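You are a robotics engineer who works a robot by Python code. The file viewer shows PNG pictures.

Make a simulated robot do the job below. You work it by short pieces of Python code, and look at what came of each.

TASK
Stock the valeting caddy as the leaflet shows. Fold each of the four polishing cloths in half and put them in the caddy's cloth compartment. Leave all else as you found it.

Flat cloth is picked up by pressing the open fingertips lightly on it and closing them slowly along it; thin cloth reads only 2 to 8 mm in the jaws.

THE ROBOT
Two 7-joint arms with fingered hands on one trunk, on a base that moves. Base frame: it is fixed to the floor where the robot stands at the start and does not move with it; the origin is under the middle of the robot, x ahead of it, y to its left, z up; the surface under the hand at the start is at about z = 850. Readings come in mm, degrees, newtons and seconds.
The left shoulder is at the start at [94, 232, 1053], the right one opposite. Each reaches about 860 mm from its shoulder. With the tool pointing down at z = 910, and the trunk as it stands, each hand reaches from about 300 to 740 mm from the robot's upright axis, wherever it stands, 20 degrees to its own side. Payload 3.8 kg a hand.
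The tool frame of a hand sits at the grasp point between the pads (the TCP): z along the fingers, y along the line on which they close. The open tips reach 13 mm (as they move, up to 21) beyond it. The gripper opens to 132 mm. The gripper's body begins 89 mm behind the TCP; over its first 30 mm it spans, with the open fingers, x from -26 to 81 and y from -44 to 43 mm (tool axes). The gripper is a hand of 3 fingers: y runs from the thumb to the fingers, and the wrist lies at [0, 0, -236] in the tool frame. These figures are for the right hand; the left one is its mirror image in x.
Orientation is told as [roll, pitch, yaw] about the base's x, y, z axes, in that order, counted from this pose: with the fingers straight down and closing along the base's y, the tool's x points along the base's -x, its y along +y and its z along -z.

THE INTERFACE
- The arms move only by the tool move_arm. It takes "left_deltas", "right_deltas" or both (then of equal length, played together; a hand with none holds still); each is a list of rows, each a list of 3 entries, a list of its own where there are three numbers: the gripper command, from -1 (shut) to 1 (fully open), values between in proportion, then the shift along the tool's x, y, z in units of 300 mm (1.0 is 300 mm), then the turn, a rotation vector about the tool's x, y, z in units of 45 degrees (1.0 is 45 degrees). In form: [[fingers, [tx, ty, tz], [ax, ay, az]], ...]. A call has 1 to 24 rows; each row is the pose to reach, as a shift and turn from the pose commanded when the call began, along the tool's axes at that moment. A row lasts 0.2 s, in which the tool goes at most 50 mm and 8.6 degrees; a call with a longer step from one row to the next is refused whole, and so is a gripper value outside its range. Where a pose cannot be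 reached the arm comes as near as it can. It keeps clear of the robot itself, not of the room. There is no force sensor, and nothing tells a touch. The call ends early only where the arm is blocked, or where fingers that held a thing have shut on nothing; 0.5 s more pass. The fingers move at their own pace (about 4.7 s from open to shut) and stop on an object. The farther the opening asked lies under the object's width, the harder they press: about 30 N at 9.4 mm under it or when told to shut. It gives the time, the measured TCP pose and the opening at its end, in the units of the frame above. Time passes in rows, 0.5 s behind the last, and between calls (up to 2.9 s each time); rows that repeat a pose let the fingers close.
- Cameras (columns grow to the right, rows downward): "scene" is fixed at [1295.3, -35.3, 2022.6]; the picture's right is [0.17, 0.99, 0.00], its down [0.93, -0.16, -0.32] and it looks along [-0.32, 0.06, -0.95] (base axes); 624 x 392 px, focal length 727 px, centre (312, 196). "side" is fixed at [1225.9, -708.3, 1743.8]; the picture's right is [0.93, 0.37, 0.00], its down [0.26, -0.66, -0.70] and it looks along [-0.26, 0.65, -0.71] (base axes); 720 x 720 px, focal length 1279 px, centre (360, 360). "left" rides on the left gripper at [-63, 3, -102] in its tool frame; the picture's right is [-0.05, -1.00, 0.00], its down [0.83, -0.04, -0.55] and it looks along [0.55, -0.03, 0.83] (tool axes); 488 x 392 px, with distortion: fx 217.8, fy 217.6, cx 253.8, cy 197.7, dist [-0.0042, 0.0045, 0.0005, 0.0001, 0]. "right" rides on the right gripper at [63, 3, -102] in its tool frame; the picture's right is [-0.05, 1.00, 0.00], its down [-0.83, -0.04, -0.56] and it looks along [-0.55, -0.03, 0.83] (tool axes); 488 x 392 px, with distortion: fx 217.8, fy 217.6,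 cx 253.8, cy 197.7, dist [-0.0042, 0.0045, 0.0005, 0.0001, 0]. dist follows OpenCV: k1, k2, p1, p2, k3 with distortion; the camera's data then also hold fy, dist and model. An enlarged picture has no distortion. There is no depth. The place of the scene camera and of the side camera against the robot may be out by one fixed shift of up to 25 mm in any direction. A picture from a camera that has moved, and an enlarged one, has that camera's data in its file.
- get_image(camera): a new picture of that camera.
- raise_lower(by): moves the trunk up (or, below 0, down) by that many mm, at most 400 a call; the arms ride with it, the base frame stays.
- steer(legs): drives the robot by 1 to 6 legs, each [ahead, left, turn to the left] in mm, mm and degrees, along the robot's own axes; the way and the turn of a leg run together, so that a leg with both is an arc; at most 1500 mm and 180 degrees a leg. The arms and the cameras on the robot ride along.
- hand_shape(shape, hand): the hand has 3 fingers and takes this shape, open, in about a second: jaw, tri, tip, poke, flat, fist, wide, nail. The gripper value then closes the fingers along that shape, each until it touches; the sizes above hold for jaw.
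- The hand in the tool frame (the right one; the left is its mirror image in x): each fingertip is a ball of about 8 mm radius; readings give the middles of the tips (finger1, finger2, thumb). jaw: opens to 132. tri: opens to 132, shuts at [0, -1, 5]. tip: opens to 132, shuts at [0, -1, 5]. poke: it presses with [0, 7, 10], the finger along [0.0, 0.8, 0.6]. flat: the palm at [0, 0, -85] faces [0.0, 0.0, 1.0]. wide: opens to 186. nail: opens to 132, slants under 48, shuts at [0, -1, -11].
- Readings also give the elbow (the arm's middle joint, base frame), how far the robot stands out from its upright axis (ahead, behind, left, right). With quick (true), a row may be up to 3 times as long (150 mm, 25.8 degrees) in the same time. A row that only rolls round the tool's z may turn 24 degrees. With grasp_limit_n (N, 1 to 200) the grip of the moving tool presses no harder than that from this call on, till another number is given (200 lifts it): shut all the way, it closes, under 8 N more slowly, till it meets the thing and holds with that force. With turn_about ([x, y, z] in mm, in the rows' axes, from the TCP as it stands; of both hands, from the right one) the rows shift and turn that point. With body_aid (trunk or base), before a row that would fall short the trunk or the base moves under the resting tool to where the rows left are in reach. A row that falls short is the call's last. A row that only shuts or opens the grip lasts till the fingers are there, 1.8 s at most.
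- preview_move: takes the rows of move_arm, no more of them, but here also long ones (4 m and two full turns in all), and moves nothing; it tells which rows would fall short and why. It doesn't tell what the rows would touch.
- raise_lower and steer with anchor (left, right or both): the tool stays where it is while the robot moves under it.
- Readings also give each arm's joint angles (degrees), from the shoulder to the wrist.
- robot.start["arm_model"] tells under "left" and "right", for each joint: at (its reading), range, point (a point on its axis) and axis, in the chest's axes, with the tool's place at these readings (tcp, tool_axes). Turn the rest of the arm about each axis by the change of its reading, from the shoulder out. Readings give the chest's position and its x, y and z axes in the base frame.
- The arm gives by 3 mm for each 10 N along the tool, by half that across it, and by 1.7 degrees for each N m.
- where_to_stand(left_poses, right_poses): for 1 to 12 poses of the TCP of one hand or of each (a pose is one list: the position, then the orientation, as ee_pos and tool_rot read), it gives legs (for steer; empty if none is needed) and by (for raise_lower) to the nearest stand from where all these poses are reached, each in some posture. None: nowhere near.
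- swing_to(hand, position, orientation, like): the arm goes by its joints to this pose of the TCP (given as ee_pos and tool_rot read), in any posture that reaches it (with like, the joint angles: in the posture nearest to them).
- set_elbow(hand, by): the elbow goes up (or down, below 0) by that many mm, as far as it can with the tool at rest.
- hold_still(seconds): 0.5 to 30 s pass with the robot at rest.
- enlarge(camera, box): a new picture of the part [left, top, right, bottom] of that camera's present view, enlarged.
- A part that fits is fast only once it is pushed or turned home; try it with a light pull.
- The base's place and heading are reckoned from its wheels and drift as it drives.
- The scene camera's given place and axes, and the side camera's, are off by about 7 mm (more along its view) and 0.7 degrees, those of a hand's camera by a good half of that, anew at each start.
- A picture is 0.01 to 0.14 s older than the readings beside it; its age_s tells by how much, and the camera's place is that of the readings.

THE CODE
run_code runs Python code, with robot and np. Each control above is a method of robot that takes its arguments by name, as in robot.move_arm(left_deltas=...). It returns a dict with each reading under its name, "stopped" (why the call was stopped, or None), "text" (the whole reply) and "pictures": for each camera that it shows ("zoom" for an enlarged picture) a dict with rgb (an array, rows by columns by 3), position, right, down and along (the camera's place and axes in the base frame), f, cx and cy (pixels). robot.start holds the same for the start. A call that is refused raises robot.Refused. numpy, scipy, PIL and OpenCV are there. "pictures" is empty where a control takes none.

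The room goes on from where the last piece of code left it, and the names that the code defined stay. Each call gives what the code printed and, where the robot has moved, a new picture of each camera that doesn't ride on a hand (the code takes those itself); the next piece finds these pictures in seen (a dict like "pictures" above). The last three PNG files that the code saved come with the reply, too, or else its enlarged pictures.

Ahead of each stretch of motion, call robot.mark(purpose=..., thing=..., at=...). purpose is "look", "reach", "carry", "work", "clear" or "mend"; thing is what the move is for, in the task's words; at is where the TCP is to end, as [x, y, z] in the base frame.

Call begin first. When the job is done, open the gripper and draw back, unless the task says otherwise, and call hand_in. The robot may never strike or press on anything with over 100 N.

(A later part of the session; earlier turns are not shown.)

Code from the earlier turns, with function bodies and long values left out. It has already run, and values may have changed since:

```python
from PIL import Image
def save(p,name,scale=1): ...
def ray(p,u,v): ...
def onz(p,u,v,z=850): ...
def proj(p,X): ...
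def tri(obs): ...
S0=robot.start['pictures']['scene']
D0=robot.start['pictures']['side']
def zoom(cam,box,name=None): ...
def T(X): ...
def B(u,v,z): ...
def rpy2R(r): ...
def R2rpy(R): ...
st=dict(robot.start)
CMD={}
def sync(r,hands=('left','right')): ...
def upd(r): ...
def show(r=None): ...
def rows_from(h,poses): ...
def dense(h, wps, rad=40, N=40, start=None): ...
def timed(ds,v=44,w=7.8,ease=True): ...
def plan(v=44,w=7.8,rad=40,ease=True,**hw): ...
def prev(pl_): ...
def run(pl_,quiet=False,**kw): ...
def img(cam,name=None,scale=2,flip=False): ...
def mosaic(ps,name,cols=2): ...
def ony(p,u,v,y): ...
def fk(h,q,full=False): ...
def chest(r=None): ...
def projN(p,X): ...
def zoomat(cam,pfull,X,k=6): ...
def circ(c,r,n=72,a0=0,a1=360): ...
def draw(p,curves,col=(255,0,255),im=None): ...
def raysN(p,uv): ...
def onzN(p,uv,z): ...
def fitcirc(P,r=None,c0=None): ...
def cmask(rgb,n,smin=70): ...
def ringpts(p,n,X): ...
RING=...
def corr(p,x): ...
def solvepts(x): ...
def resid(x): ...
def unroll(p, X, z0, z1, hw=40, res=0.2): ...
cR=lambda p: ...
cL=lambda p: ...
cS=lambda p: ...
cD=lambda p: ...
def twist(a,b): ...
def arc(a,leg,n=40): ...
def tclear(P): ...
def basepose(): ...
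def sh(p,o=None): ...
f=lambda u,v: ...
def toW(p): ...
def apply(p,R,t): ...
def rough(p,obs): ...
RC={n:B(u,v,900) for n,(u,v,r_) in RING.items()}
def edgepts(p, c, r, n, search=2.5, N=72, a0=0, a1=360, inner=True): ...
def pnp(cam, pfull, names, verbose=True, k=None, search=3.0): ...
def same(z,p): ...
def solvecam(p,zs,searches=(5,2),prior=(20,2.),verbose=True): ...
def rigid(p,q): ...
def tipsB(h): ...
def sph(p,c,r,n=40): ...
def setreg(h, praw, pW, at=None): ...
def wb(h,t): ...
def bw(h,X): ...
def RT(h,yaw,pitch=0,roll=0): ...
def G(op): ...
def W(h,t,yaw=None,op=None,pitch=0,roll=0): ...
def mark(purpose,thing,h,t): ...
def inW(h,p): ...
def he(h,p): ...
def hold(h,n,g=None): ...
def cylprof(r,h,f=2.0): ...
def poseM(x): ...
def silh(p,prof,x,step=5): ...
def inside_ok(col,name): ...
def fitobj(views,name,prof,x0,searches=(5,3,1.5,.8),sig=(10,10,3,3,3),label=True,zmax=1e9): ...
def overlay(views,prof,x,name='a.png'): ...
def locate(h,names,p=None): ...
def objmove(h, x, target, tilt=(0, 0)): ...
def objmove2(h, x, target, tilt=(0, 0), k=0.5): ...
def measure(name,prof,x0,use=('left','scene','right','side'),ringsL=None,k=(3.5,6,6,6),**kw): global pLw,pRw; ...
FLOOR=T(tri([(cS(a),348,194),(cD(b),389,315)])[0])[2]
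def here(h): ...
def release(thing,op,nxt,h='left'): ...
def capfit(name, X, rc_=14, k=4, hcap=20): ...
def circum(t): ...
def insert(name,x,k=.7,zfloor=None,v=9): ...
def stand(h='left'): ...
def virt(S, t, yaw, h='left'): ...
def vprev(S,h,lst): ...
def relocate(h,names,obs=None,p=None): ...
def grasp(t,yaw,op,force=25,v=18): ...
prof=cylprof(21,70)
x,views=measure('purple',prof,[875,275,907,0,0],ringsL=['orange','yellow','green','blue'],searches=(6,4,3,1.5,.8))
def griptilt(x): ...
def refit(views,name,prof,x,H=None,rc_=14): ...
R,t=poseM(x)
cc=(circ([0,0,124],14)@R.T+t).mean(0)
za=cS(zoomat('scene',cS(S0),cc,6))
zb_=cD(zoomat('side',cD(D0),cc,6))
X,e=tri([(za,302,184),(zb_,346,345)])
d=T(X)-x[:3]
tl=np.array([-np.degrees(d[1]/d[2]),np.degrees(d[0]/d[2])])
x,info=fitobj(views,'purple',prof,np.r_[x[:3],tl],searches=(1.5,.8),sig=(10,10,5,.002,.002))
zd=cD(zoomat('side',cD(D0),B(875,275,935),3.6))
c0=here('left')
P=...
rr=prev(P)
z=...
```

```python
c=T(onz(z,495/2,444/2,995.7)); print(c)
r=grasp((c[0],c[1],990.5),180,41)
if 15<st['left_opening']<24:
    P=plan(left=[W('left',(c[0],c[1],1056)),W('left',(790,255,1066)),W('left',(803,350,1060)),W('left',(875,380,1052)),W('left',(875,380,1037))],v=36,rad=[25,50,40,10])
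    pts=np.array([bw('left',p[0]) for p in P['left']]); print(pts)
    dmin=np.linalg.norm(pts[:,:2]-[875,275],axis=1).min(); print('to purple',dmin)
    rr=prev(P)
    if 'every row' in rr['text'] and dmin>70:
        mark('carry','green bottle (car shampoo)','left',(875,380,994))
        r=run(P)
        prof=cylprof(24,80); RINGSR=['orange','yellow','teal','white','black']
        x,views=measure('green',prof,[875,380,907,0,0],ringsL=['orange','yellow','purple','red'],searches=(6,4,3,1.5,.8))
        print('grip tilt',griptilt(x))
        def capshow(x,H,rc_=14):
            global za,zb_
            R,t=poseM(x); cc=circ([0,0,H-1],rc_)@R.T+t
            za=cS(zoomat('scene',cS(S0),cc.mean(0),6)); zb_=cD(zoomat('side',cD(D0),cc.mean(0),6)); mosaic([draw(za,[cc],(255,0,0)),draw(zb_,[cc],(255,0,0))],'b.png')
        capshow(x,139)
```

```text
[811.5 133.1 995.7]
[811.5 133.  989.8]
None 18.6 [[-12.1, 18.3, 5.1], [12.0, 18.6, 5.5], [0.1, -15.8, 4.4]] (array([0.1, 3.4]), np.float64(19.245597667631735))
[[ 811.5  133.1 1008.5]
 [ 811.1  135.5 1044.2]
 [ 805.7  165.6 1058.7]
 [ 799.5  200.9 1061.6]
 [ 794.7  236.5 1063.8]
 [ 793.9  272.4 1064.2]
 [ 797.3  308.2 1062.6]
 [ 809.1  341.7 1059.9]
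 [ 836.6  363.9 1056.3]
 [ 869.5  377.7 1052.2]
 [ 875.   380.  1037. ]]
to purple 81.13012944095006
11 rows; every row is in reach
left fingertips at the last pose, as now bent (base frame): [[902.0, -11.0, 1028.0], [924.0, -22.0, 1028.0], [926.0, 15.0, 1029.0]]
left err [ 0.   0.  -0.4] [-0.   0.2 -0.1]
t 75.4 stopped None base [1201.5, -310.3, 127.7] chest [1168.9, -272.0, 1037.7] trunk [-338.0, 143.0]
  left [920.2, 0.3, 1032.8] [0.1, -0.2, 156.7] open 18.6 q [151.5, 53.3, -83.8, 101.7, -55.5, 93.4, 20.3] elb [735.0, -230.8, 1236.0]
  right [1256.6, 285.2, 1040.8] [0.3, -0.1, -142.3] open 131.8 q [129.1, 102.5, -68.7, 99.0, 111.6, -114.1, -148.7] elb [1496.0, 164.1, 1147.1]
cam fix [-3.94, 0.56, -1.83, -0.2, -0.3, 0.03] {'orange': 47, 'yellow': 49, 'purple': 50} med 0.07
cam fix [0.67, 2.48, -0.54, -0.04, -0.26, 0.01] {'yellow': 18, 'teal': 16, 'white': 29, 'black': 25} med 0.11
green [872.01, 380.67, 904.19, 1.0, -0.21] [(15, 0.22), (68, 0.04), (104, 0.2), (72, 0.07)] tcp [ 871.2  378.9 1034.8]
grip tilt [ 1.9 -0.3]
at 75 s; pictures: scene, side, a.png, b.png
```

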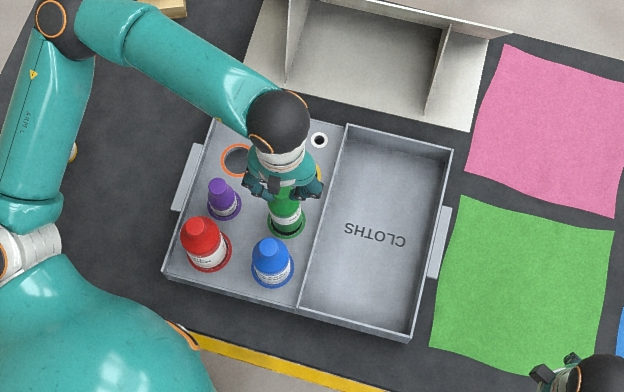

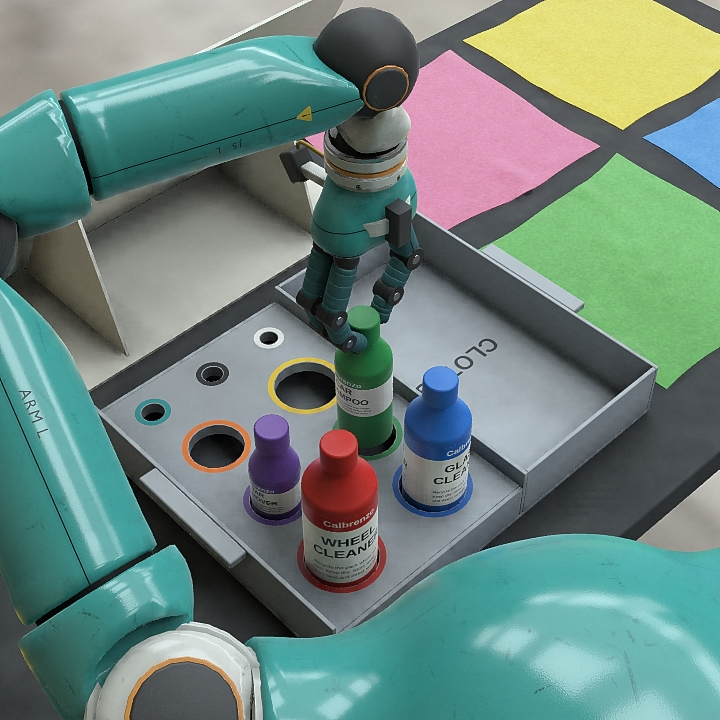

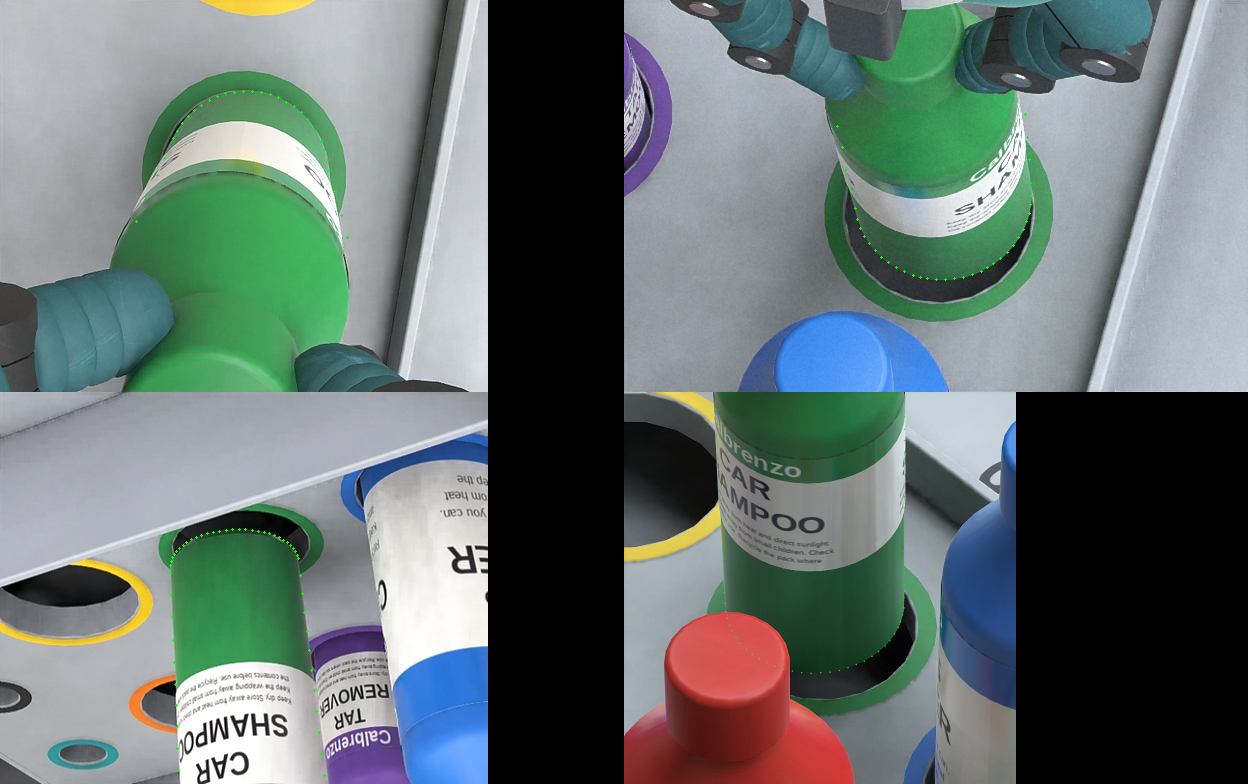

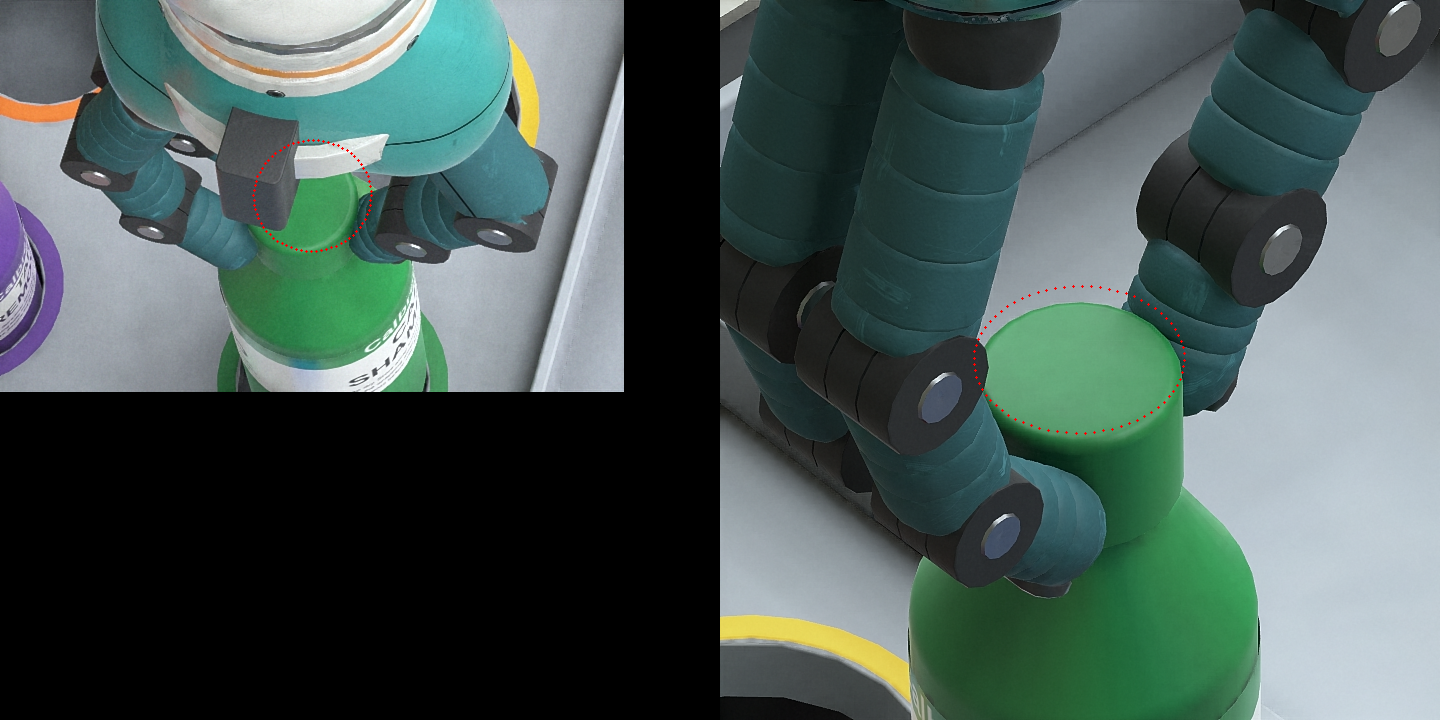

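```python
X,e=tri([(za,305,203),(zb_,361,374)]); d=T(X)-x[:3]; print(T(X),e,d)
tl=np.array([-np.degrees(d[1]/d[2]),np.degrees(d[0]/d[2])]); print(tl)
x,info=fitobj(views,'green',prof,np.r_[x[:3],tl],searches=(1.5,.8),sig=(10,10,5,.002,.002)); print(np.round(x,2).tolist(),info)
def insert(name,x,k=.7,zfloor=None,v=9):
    u,vv,_=RING[name]; zf=(FLOOR if zfloor is None else zfloor)+.2
    a=objmove2('left',x,(u,vv,min(903.5,x[2]-.3)),k=k); c=objmove2('left',x,(u,vv,zf),k=k)
    P1=plan(left=[a],v=3,w=.8,ease=False)['left']; P2=timed([dense('left',[c],0,start=(a[0],a[1],CMD['left'][2]))],v=v)[0]
    return run({'left':P1+P2})
r=insert('green',x)
zd=cD(zoomat('side',cD(D0),B(875,380,935),3.6)); Image.fromarray(draw(zd,[circ(B(875,380,FLOOR+137),14),circ(RC['green'],31)])).save('a.png')
```

```text
[ 873.5  376.8 1041.7] [0.1, 0.1] [  1.5  -3.8 137.5]
[1.6 0.6]
[871.8, 380.77, 904.12, 1.6, 0.61] [(19, 0.23), (67, 0.13), (101, 0.16), (71, 0.13)]
left err [-0.4  0.3 -0. ] [ 0.1 -0.2  0.1]
t 77.6 stopped None base [1201.5, -310.3, 127.7] chest [1169.2, -272.0, 1037.8] trunk [-338.0, 143.0]
  left [922.6, 2.5, 991.2] [1.4, 0.7, 156.8] open 18.6 q [147.5, 52.3, -85.1, 104.6, -58.1, 90.0, 21.8] elb [728.9, -219.9, 1217.9]
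  right [1256.9, 285.2, 1040.8] [0.2, -0.1, -142.4] open 131.8 q [129.1, 102.5, -68.7, 99.0, 111.6, -114.1, -148.7] elb [1496.0, 164.1, 1147.1]
at 78 s; pictures: scene, side, a.png
```

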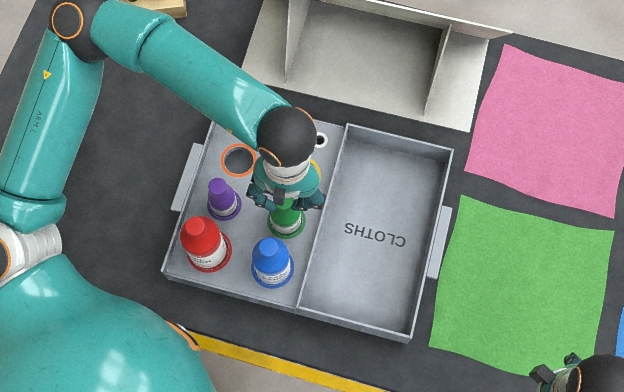

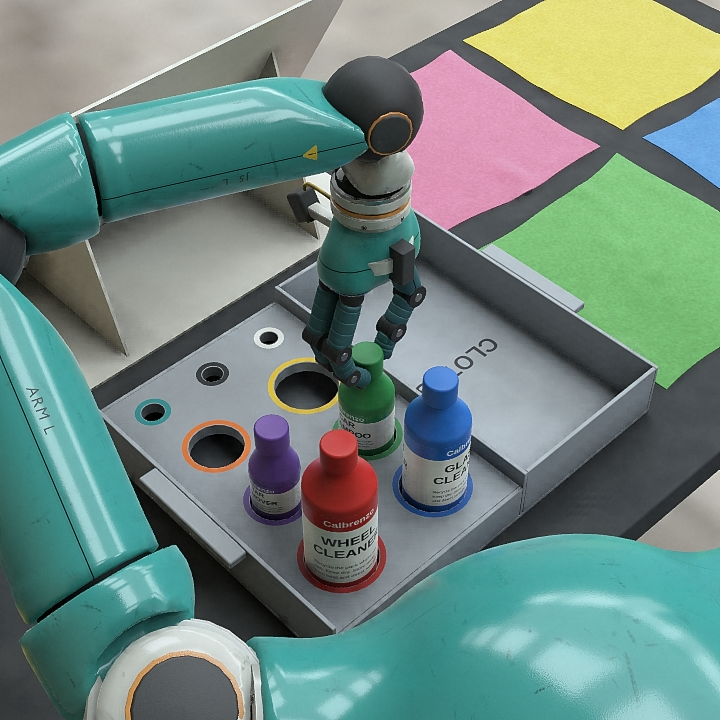

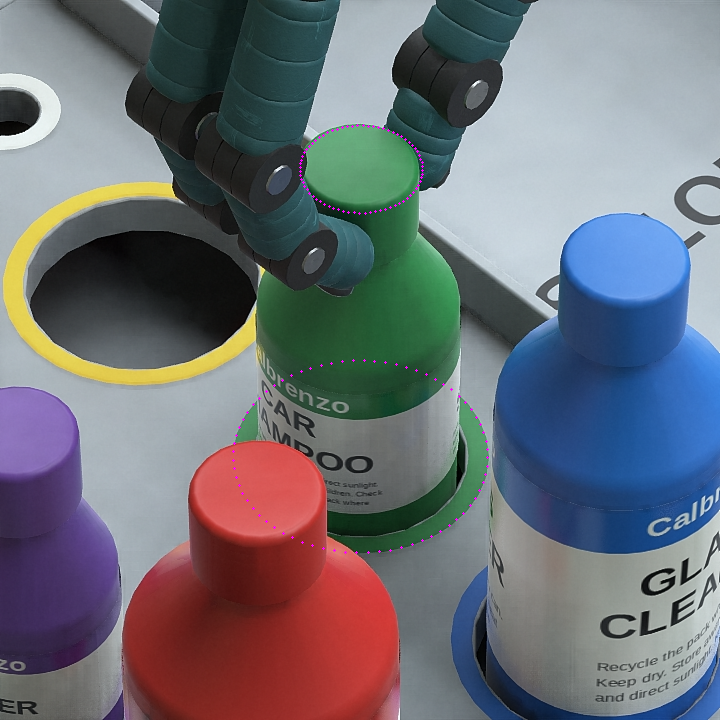

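```python
for n,A_,B_ in [('side wall front',(222.5,94),(89,403)),('side wall back',(162,270),(335,640)),('comp1',(346.5,124.5),(277,288)),('comp2',(452,149.5),(407,208)),('comp3',(411,338),(657,368)),('comp4',(298.5,307),(526,473))]:
    X,e=tri([(cS(S0),*A_),(cD(D0),*B_)]); print(n,T(X),e)
release('green bottle (car shampoo)',46,(875,380,1035))
c0=here('left')
P=plan(left=[W('left',(c0[0]-2,c0[1],1042)),W('left',(790,300,1042),170,68),W('left',(690,0,1000),130),W('left',(665,-62,975),122),W('left',(665,-62,956),122)],v=44,rad=[16,50,40,10])
pts=np.array([bw('left',p[0]) for p in P['left']]); print(pts)
rr=prev(P)
```

```text
side wall front [692.2 217.7 917.4] [0.8, 0.8]
side wall back [1007.6  215.3  904.8] [3.0, 3.0]
comp1 [693.7 434.  919. ] [0.0, 0.0]
comp2 [690.8 612.9 915.7] [0.3, 0.3]
comp3 [1008.8  613.9  916.1] [0.1, 0.1]
comp4 [1007.4  437.1  914.9] [0.1, 0.1]
[[ 872.1  381.8 1014.8]
 [ 855.5  366.2 1042. ]
 [ 825.1  335.4 1042. ]
 [ 797.9  301.8 1040.7]
 [ 778.2  263.5 1036.8]
 [ 764.3  222.9 1031.2]
 [ 750.7  182.2 1025.5]
 [ 737.2  141.5 1019.8]
 [ 723.6  100.7 1014.1]
 [ 710.    60.  1008.4]
 [ 696.3   19.4 1002.2]
 [ 681.9  -20.   991.6]
 [ 666.8  -57.4  976.1]
 [ 665.   -62.   956. ]]
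14 rows; every row is in reach
left fingertips at the last pose, as now bent (base frame): [[524.0, -316.0, 948.0], [528.0, -340.0, 948.0], [588.0, -318.0, 950.0]]
at 79 s; pictures: scene, side
```

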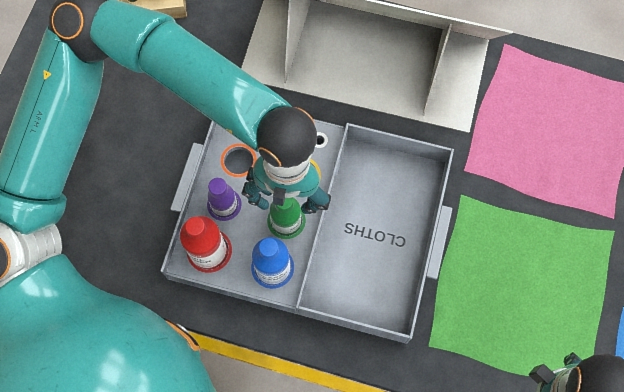

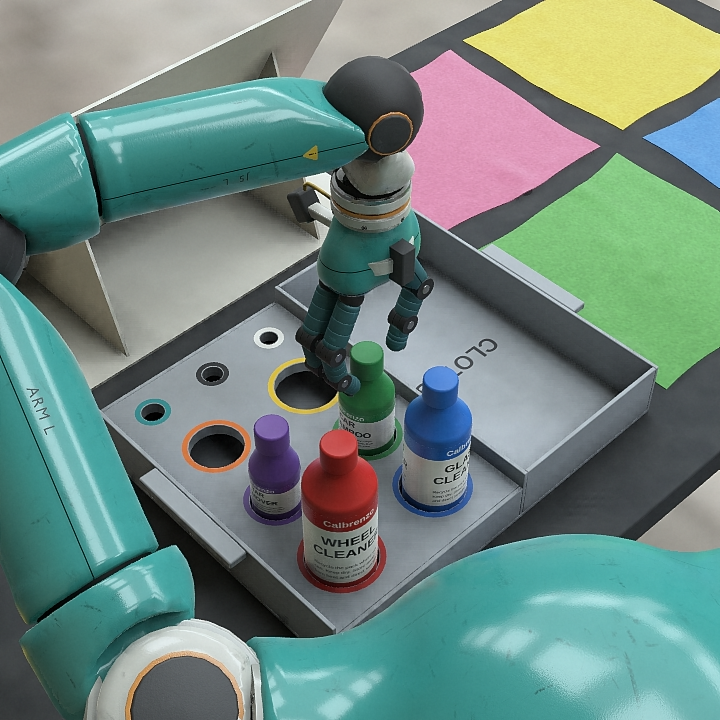

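```python
P=plan(left=[W('left',(c0[0]-2,c0[1],1042)),W('left',(790,300,1042),172,66),W('left',(690,0,1000),144),W('left',(665,-62,975),140),W('left',(665,-62,956),140)],v=44,rad=[16,50,40,10])
mark('reach','orange jar (metal polish)','left',(665,-62,921))
r=run(P)
pL=img('left','l.png',1.5)
z=capfit('orange',(665,-62,926),k=2.6); Image.fromarray(draw(z,[circ(B(665,-62,925),23),circ(B(665,-62,859),23)],(0,0,255))).resize((976,784)).save('a.png')
```

```text
left err [-0.6 -0.4 -0. ] [ 0.1 -0.  -0.2]
t 82.1 stopped None base [1201.5, -310.3, 127.7] chest [1169.3, -272.2, 1037.2] trunk [-338.0, 143.0]
  left [556.0, -323.7, 954.0] [-0.1, -0.1, 116.5] open 65.7 q [132.3, 121.3, -88.8, 104.0, -74.5, 101.9, -89.4] elb [708.0, -572.0, 1120.9]
  right [1257.0, 285.1, 1041.0] [0.2, -0.1, -142.4] open 131.8 q [129.2, 102.5, -68.6, 98.9, 111.6, -114.2, -148.7] elb [1496.0, 164.1, 1146.0]
at 82 s; pictures: scene, side, l.png, a.png
```

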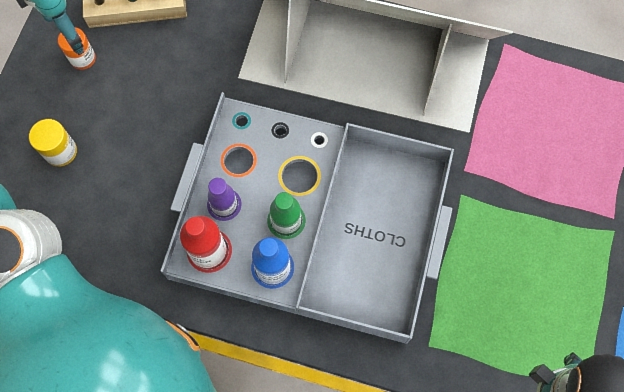

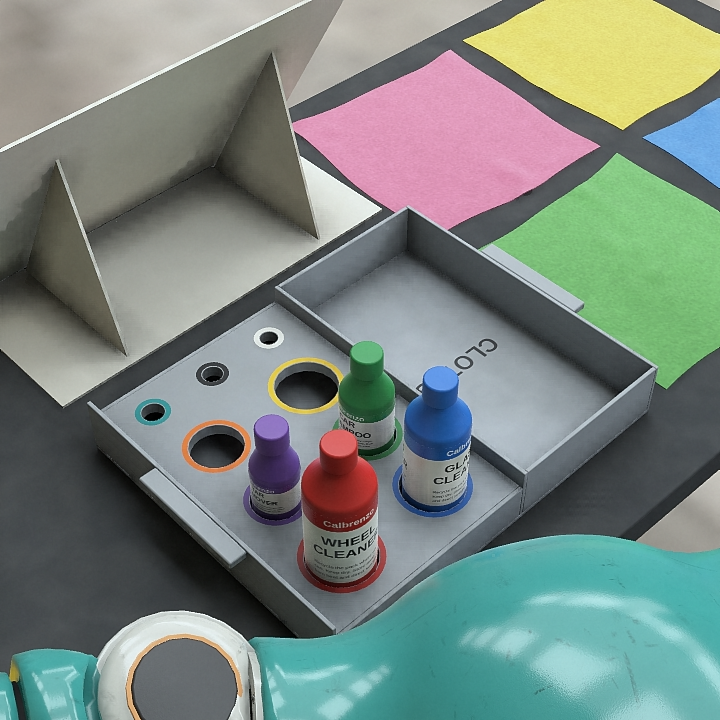

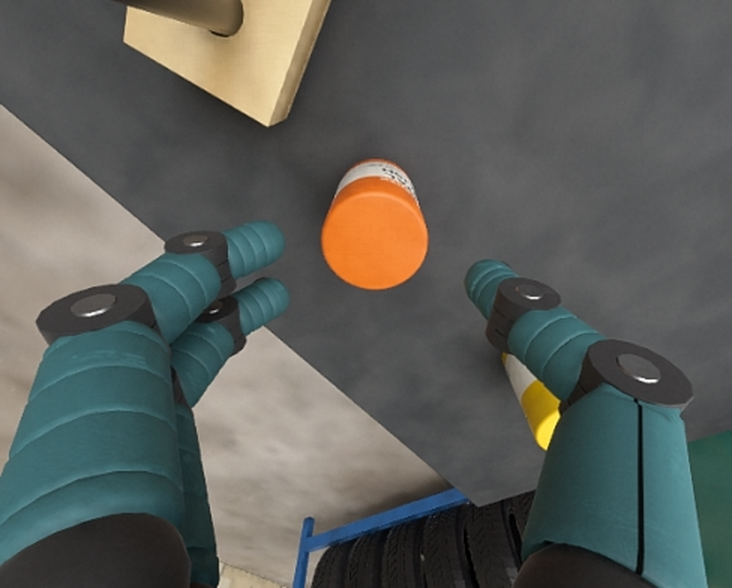

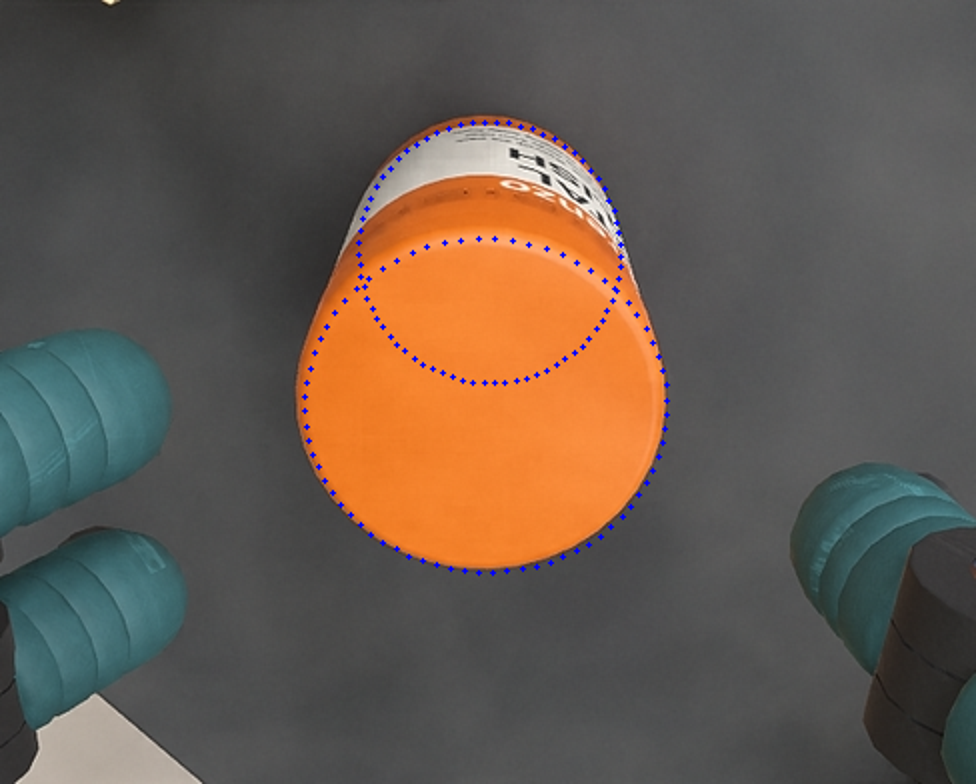

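```python
c=np.array([665,-62,925])+T(onz(z,481/2,398/2,925))-T(onz(z,486/2,403/2,925)); print(c)
r=grasp((c[0],c[1],920),140,59,force=20)
if 33<st['left_opening']<48:
    P=plan(left=[W('left',(c[0],c[1],965)),W('left',(740,150,998),145),W('left',(795,275,994),150),W('left',(795,275,969),150)],v=38,rad=[25,50,16])
    pts=np.array([bw('left',p[0]) for p in P['left']]); print(pts)
    rr=prev(P)
    if 'every row' in rr['text']:
        mark('carry','orange jar (metal polish)','left',(795,275,924))
        r=run(P)
        prof=cylprof(23,55); RINGSR=['yellow','teal','white','black']
        x,views=measure('orange',prof,[795,275,907,0,0],ringsL=['teal','black','white','yellow'],searches=(6,4,3,1.5,.8),k=(2.6,6,6,6))
        print('grip tilt',griptilt(x)); capshow(x,68,23)
```

```text
[664.1 -62.1 925. ]
[663.8 -61.6 919.4]
None 40.0 [[-11.7, 27.9, 5.4], [11.5, 27.3, 5.6], [0.6, -28.3, 3.0]] (array([-0.8,  0.8]), np.float64(29.174562768731793))
[[664.1 -62.1 937.6]
 [669.2 -47.7 966.1]
 [680.8 -15.2 972.3]
 [692.6  17.5 977.4]
 [704.3  50.2 982.5]
 [716.   82.9 987.6]
 [727.8 115.6 992.5]
 [740.2 148.2 995.7]
 [753.6 180.7 996.8]
 [767.7 212.9 996. ]
 [781.8 245.  995. ]
 [794.7 274.3 986.5]
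 [795.  275.  969. ]]
13 rows; every row is in reach
left fingertips at the last pose, as now bent (base frame): [[780.0, -71.0, 962.0], [794.0, -91.0, 962.0], [831.0, -48.0, 964.0]]
left err [ 0.2  0.2 -0.4] [-0.1  0.1 -0.1]
t 87.9 stopped None base [1201.5, -310.4, 127.7] chest [1169.1, -272.3, 1038.0] trunk [-338.0, 143.0]
  left [809.4, -64.9, 966.6] [0.1, 0.0, 126.6] open 40.0 q [139.7, 74.4, -83.6, 116.2, -63.9, 91.9, -19.4] elb [666.1, -325.1, 1181.0]
  right [1256.6, 285.0, 1040.9] [0.2, -0.1, -142.3] open 131.8 q [129.0, 102.5, -68.7, 99.0, 111.6, -114.0, -148.7] elb [1496.0, 164.1, 1146.9]
cam fix [0.93, -0.28, -0.9, -0.12, -0.22, -0.15] {'teal': 72, 'black': 34, 'yellow': 72} med 0.09
cam fix [0.28, -1.25, 0.67, 0.23, -0.16, -0.01] {'yellow': 12, 'teal': 11, 'white': 24, 'black': 31} med 0.12
orange [796.34, 275.23, 906.89, -0.25, -0.32] [(65, 0.08), (58, 0.19), (31, 0.2), (84, 0.07)] tcp [796.  275.3 967.7]
grip tilt [ 0.5 -1.2]
at 88 s; pictures: scene, side, a.png, b.png
```

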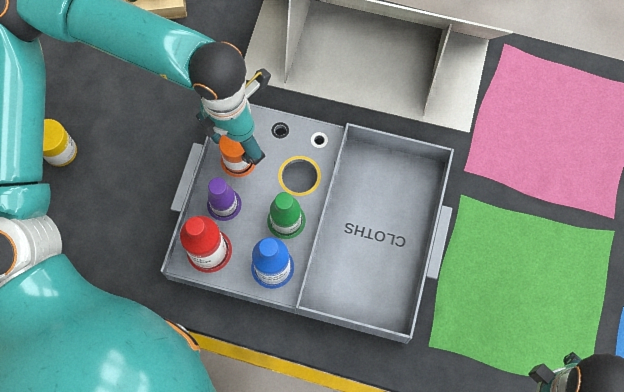

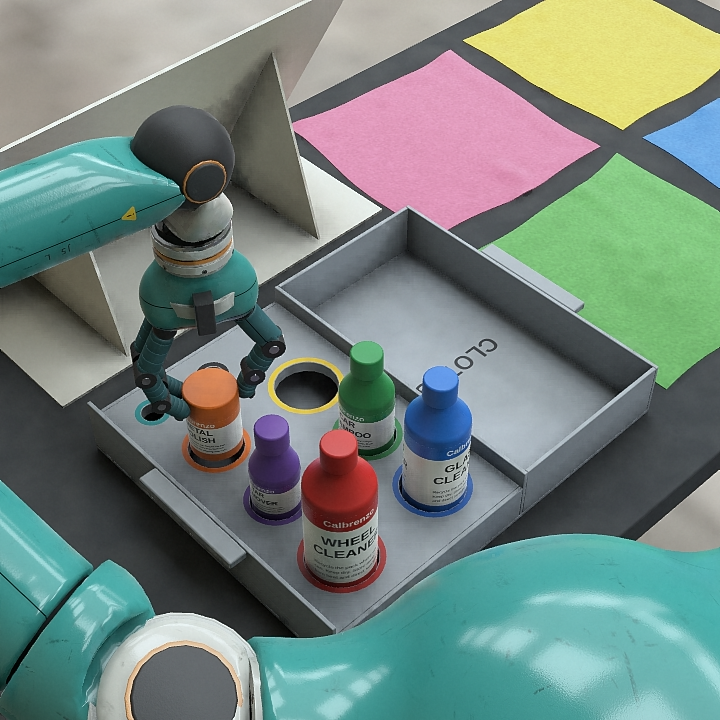

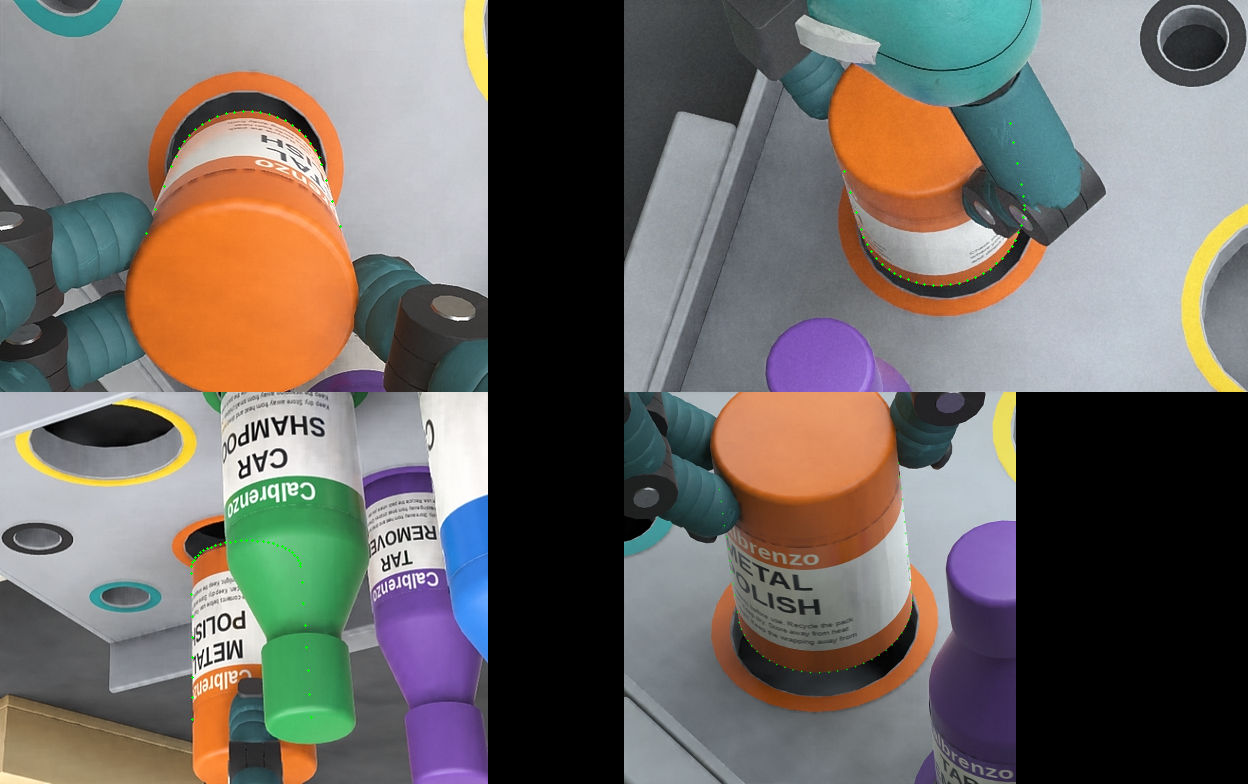

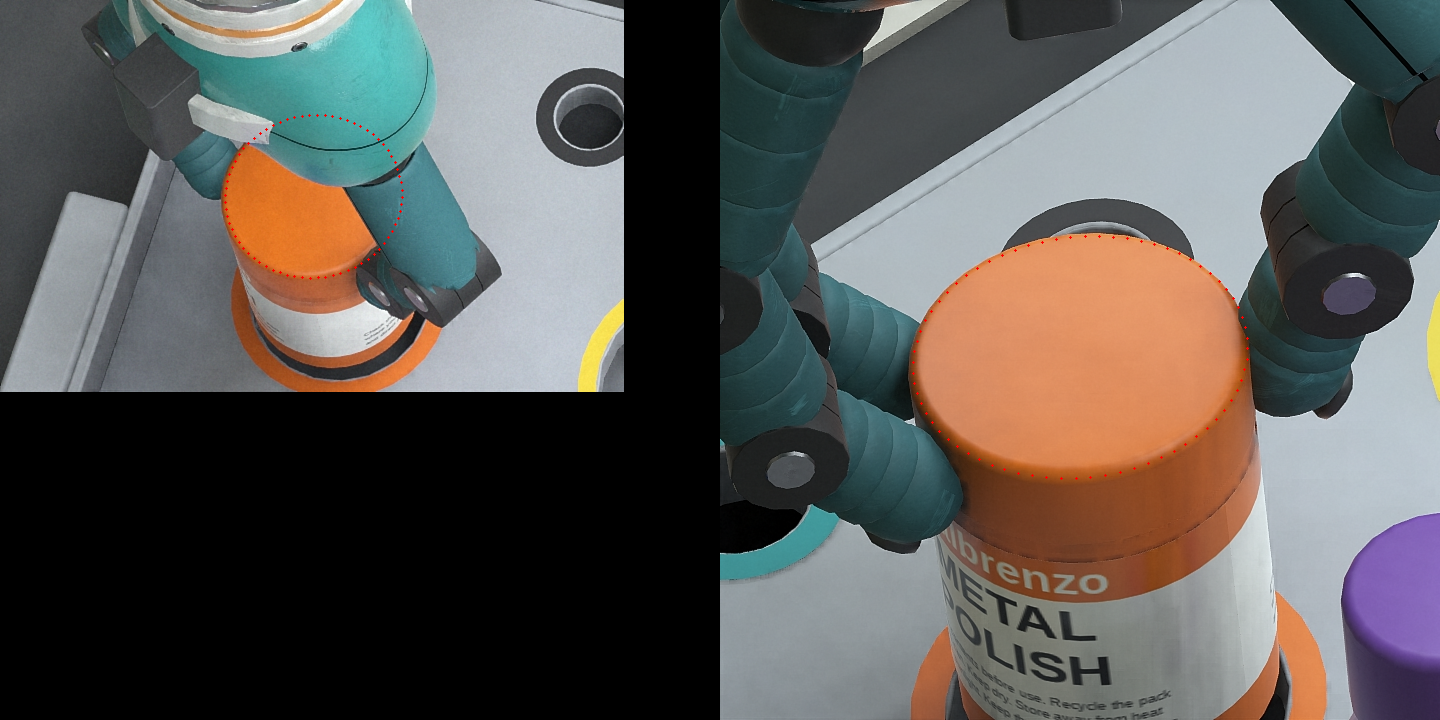

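```python
r=insert('orange',x)
zd=cD(zoomat('side',cD(D0),B(795,275,915),4.5)); Image.fromarray(draw(zd,[circ(B(795,275,FLOOR+67),23),circ(RC['orange'],30)])).save('a.png')
```

```text
left err [-0.4  0.8  0.4] [ 0.2 -0.2 -0.2]
t 89.8 stopped None base [1201.5, -310.3, 127.7] chest [1169.3, -272.1, 1038.3] trunk [-338.0, 143.0]
  left [807.7, -64.3, 922.7] [-0.3, -0.4, 126.5] open 40.0 q [135.8, 75.0, -86.3, 119.9, -68.8, 86.2, -18.5] elb [658.9, -326.0, 1166.1]
  right [1256.9, 285.2, 1040.8] [0.2, -0.1, -142.4] open 131.8 q [129.0, 102.6, -68.7, 99.1, 111.6, -114.0, -148.7] elb [1496.0, 164.1, 1146.9]
at 90 s; pictures: scene, side, a.png
```

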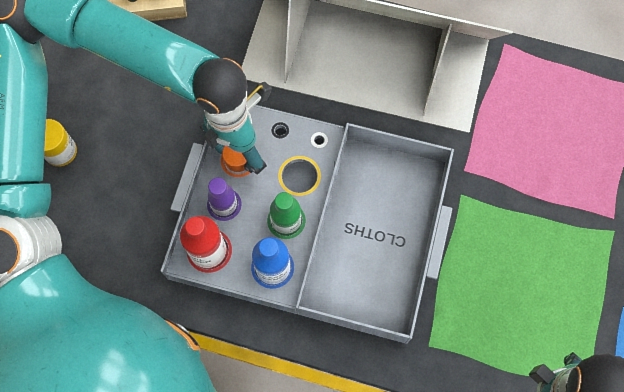

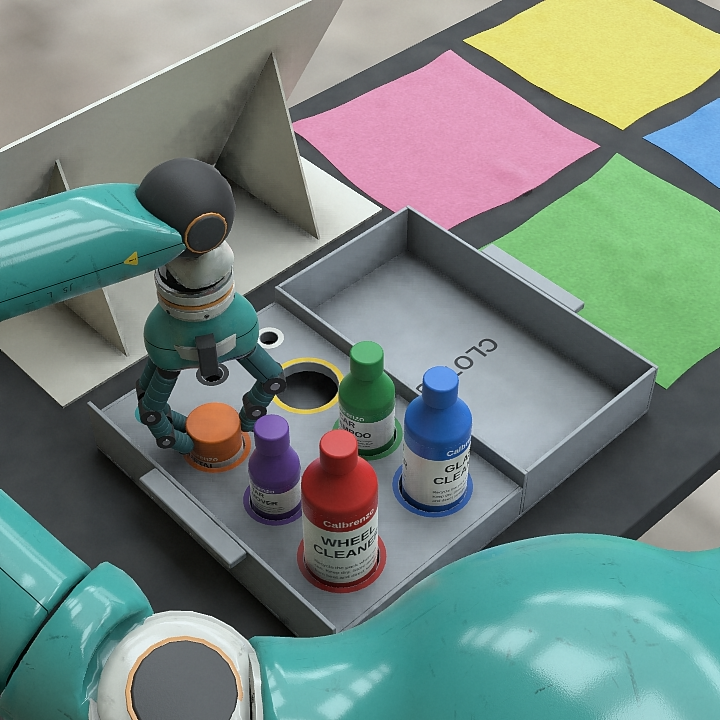

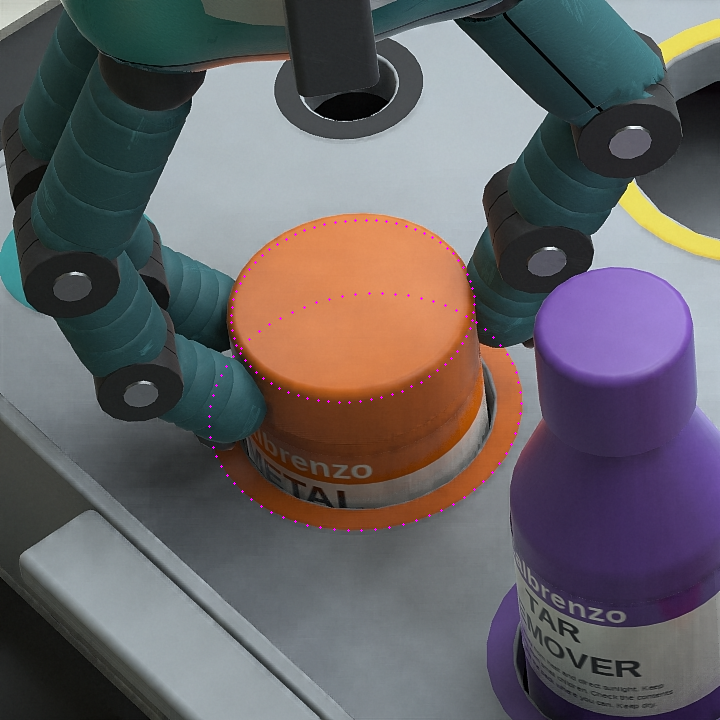

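```python
release('orange jar (metal polish)',57,(795,275,968))
c0=here('left')
P=plan(left=[W('left',(c0[0],c0[1],972)),W('left',(788,150,980),152,77),W('left',(846,-32,982),158),W('left',(846,-33,964),158)],v=42,rad=[16,60,12])
rr=prev(P)
if 'every row' in rr['text']:
    mark('reach','yellow jar (car wax)','left',(846,-33,928))
    r=run(P)
    pL=img('left','l.png',1.5)
    z=capfit('yellow',(846,-33,934),k=2.4); Image.fromarray(draw(z,[circ(B(846,-33,933),28),circ(B(846,-33,859),28)],(0,0,255))).resize((976,784)).save('a.png')
```

```text
10 rows; every row is in reach
left fingertips at the last pose, as now bent (base frame): [[700.0, -385.0, 958.0], [717.0, -402.0, 958.0], [760.0, -342.0, 960.0]]
left err [-0.5  0.1 -0.2] [-0.1 -0.2  0. ]
t 93.4 stopped None base [1201.5, -310.3, 127.7] chest [1169.1, -271.9, 1037.9] trunk [-338.0, 143.0]
  left [733.8, -367.9, 962.7] [-0.1, 0.2, 134.9] open 74.7 q [133.1, 140.1, -73.3, 139.8, -58.4, 106.5, -49.9] elb [782.0, -646.1, 1100.0]
  right [1256.8, 285.4, 1040.7] [0.2, -0.1, -142.4] open 131.8 q [129.0, 102.5, -68.7, 99.0, 111.6, -114.0, -148.7] elb [1496.0, 164.1, 1146.9]
at 93 s; pictures: scene, side, l.png, a.png
```

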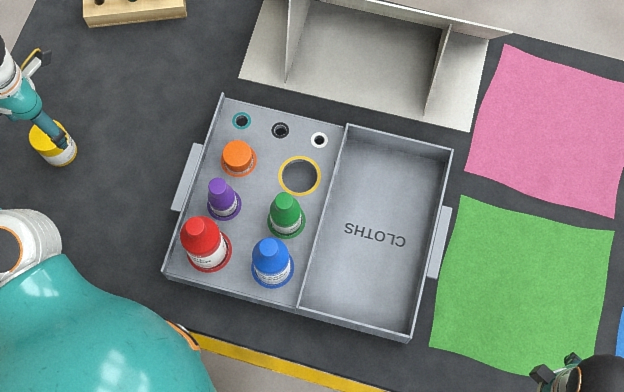

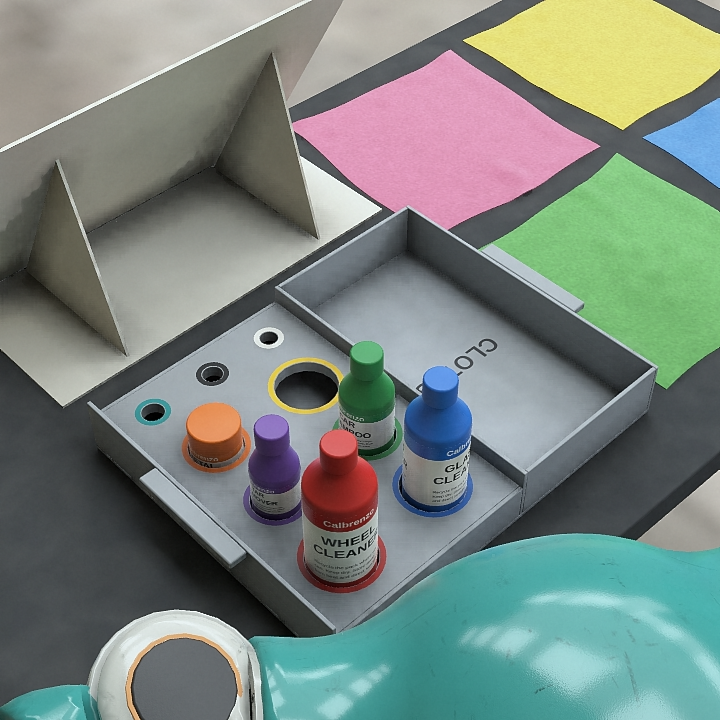

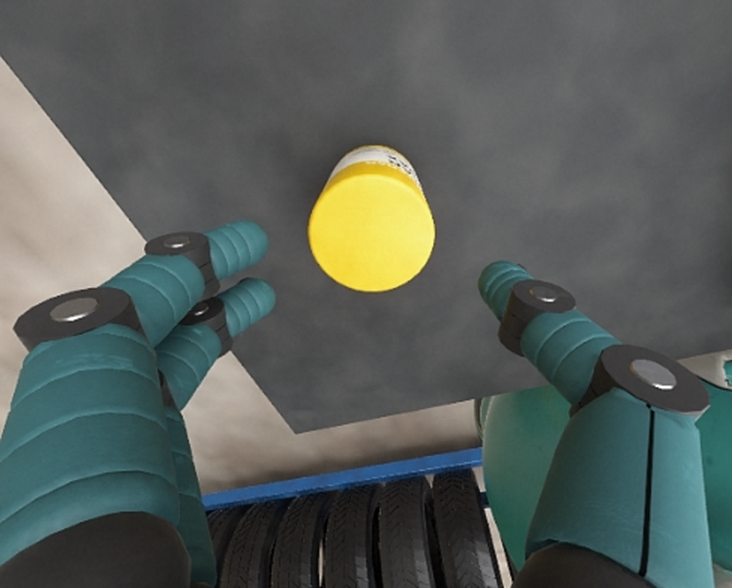

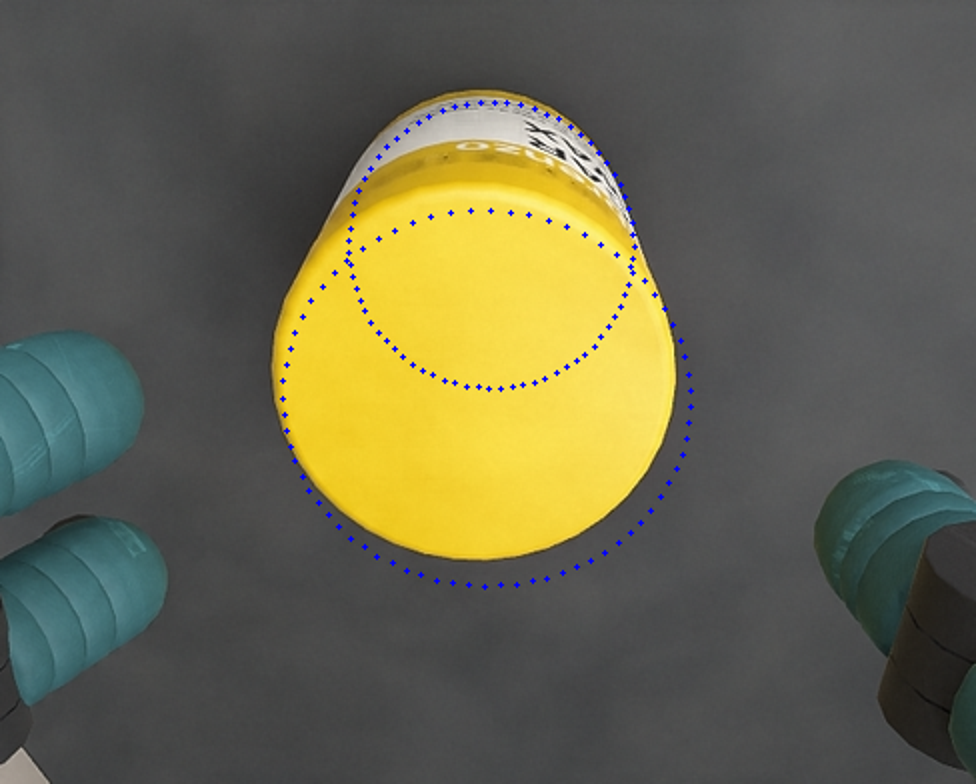

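```python
c=np.array([846,-33,933])+T(onz(z,474/2,372/2,932))-T(onz(z,487/2,398/2,933)); print(c)
r=grasp((c[0],c[1],926.5),158,69,force=22)
if 43<st['left_opening']<58:
    P=plan(left=[W('left',(c[0],c[1],972)),W('left',(790,170,1016),160),W('left',(782,290,1016),163),W('left',(795,380,1006),165),W('left',(795,380,976),165)],v=38,rad=[25,60,40,18])
    pts=np.array([bw('left',p[0]) for p in P['left']]); print(pts)
    rr=prev(P)
    if 'every row' in rr['text']:
        mark('carry','yellow jar (car wax)','left',(795,380,931))
        r=run(P)
        prof=cylprof(28,62); RINGSR=['teal','white','black']
        x,views=measure('yellow',prof,[795,380,907,0,0],use=('left','scene','side'),ringsL=['teal','black','white','orange'],searches=(6,4,3,1.5,.8),k=(2.4,6,6,6))
        print('grip tilt',griptilt(x)); capshow(x,76,28)
```

```text
[842.3 -33.6 932. ]
[842.  -34.3 926.2]
None 48.0 [[-11.2, 29.6, 4.7], [11.6, 32.0, 5.0], [0.2, -33.1, 3.1]] (array([ 3.5, -0.1]), np.float64(33.138409709516516))
[[ 842.3  -33.6  945.3]
 [ 837.9  -16.5  975.1]
 [ 828.8   19.   983.3]
 [ 819.6   54.6  991. ]
 [ 810.5   90.2  998.7]
 [ 801.5  125.9 1006.3]
 [ 794.1  162.3 1012. ]
 [ 788.8  199.3 1015.2]
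 [ 785.6  236.7 1016. ]
 [ 783.8  274.3 1015.6]
 [ 785.6  311.7 1013.4]
 [ 790.5  348.7 1009.5]
 [ 795.   379.7  994.8]
 [ 795.   380.   976. ]]
14 rows; every row is in reach
left fingertips at the last pose, as now bent (base frame): [[821.0, 16.0, 970.0], [839.0, -1.0, 970.0], [870.0, 58.0, 972.0]]
left err [-0.3  0.5 -0. ] [ 0.2 -0.1 -0.3]
t 99.3 stopped None base [1201.5, -310.4, 127.7] chest [1168.9, -272.4, 1037.2] trunk [-338.0, 143.0]
  left [849.3, 32.3, 974.9] [-0.2, 0.0, 141.6] open 47.4 q [134.5, 54.9, -75.2, 97.4, -69.1, 97.4, -2.0] elb [696.9, -221.0, 1161.0]
  right [1256.6, 285.0, 1041.0] [0.2, -0.1, -142.3] open 131.8 q [129.1, 102.5, -68.6, 99.0, 111.6, -114.2, -148.7] elb [1496.0, 164.0, 1146.1]
cam fix [-2.66, 2.36, -1.88, -1.04, -1.07, 0.06] {'teal': 72, 'black': 72, 'orange': 28} med 0.08
yellow [796.67, 380.3, 904.69, -0.34, 0.09] [(61, 0.27), (67, 0.14), (89, 0.07)] tcp [791.2 381.4 974.1]
grip tilt [ 0.1 -3.3]
at 99 s; pictures: scene, side, a.png, b.png
```

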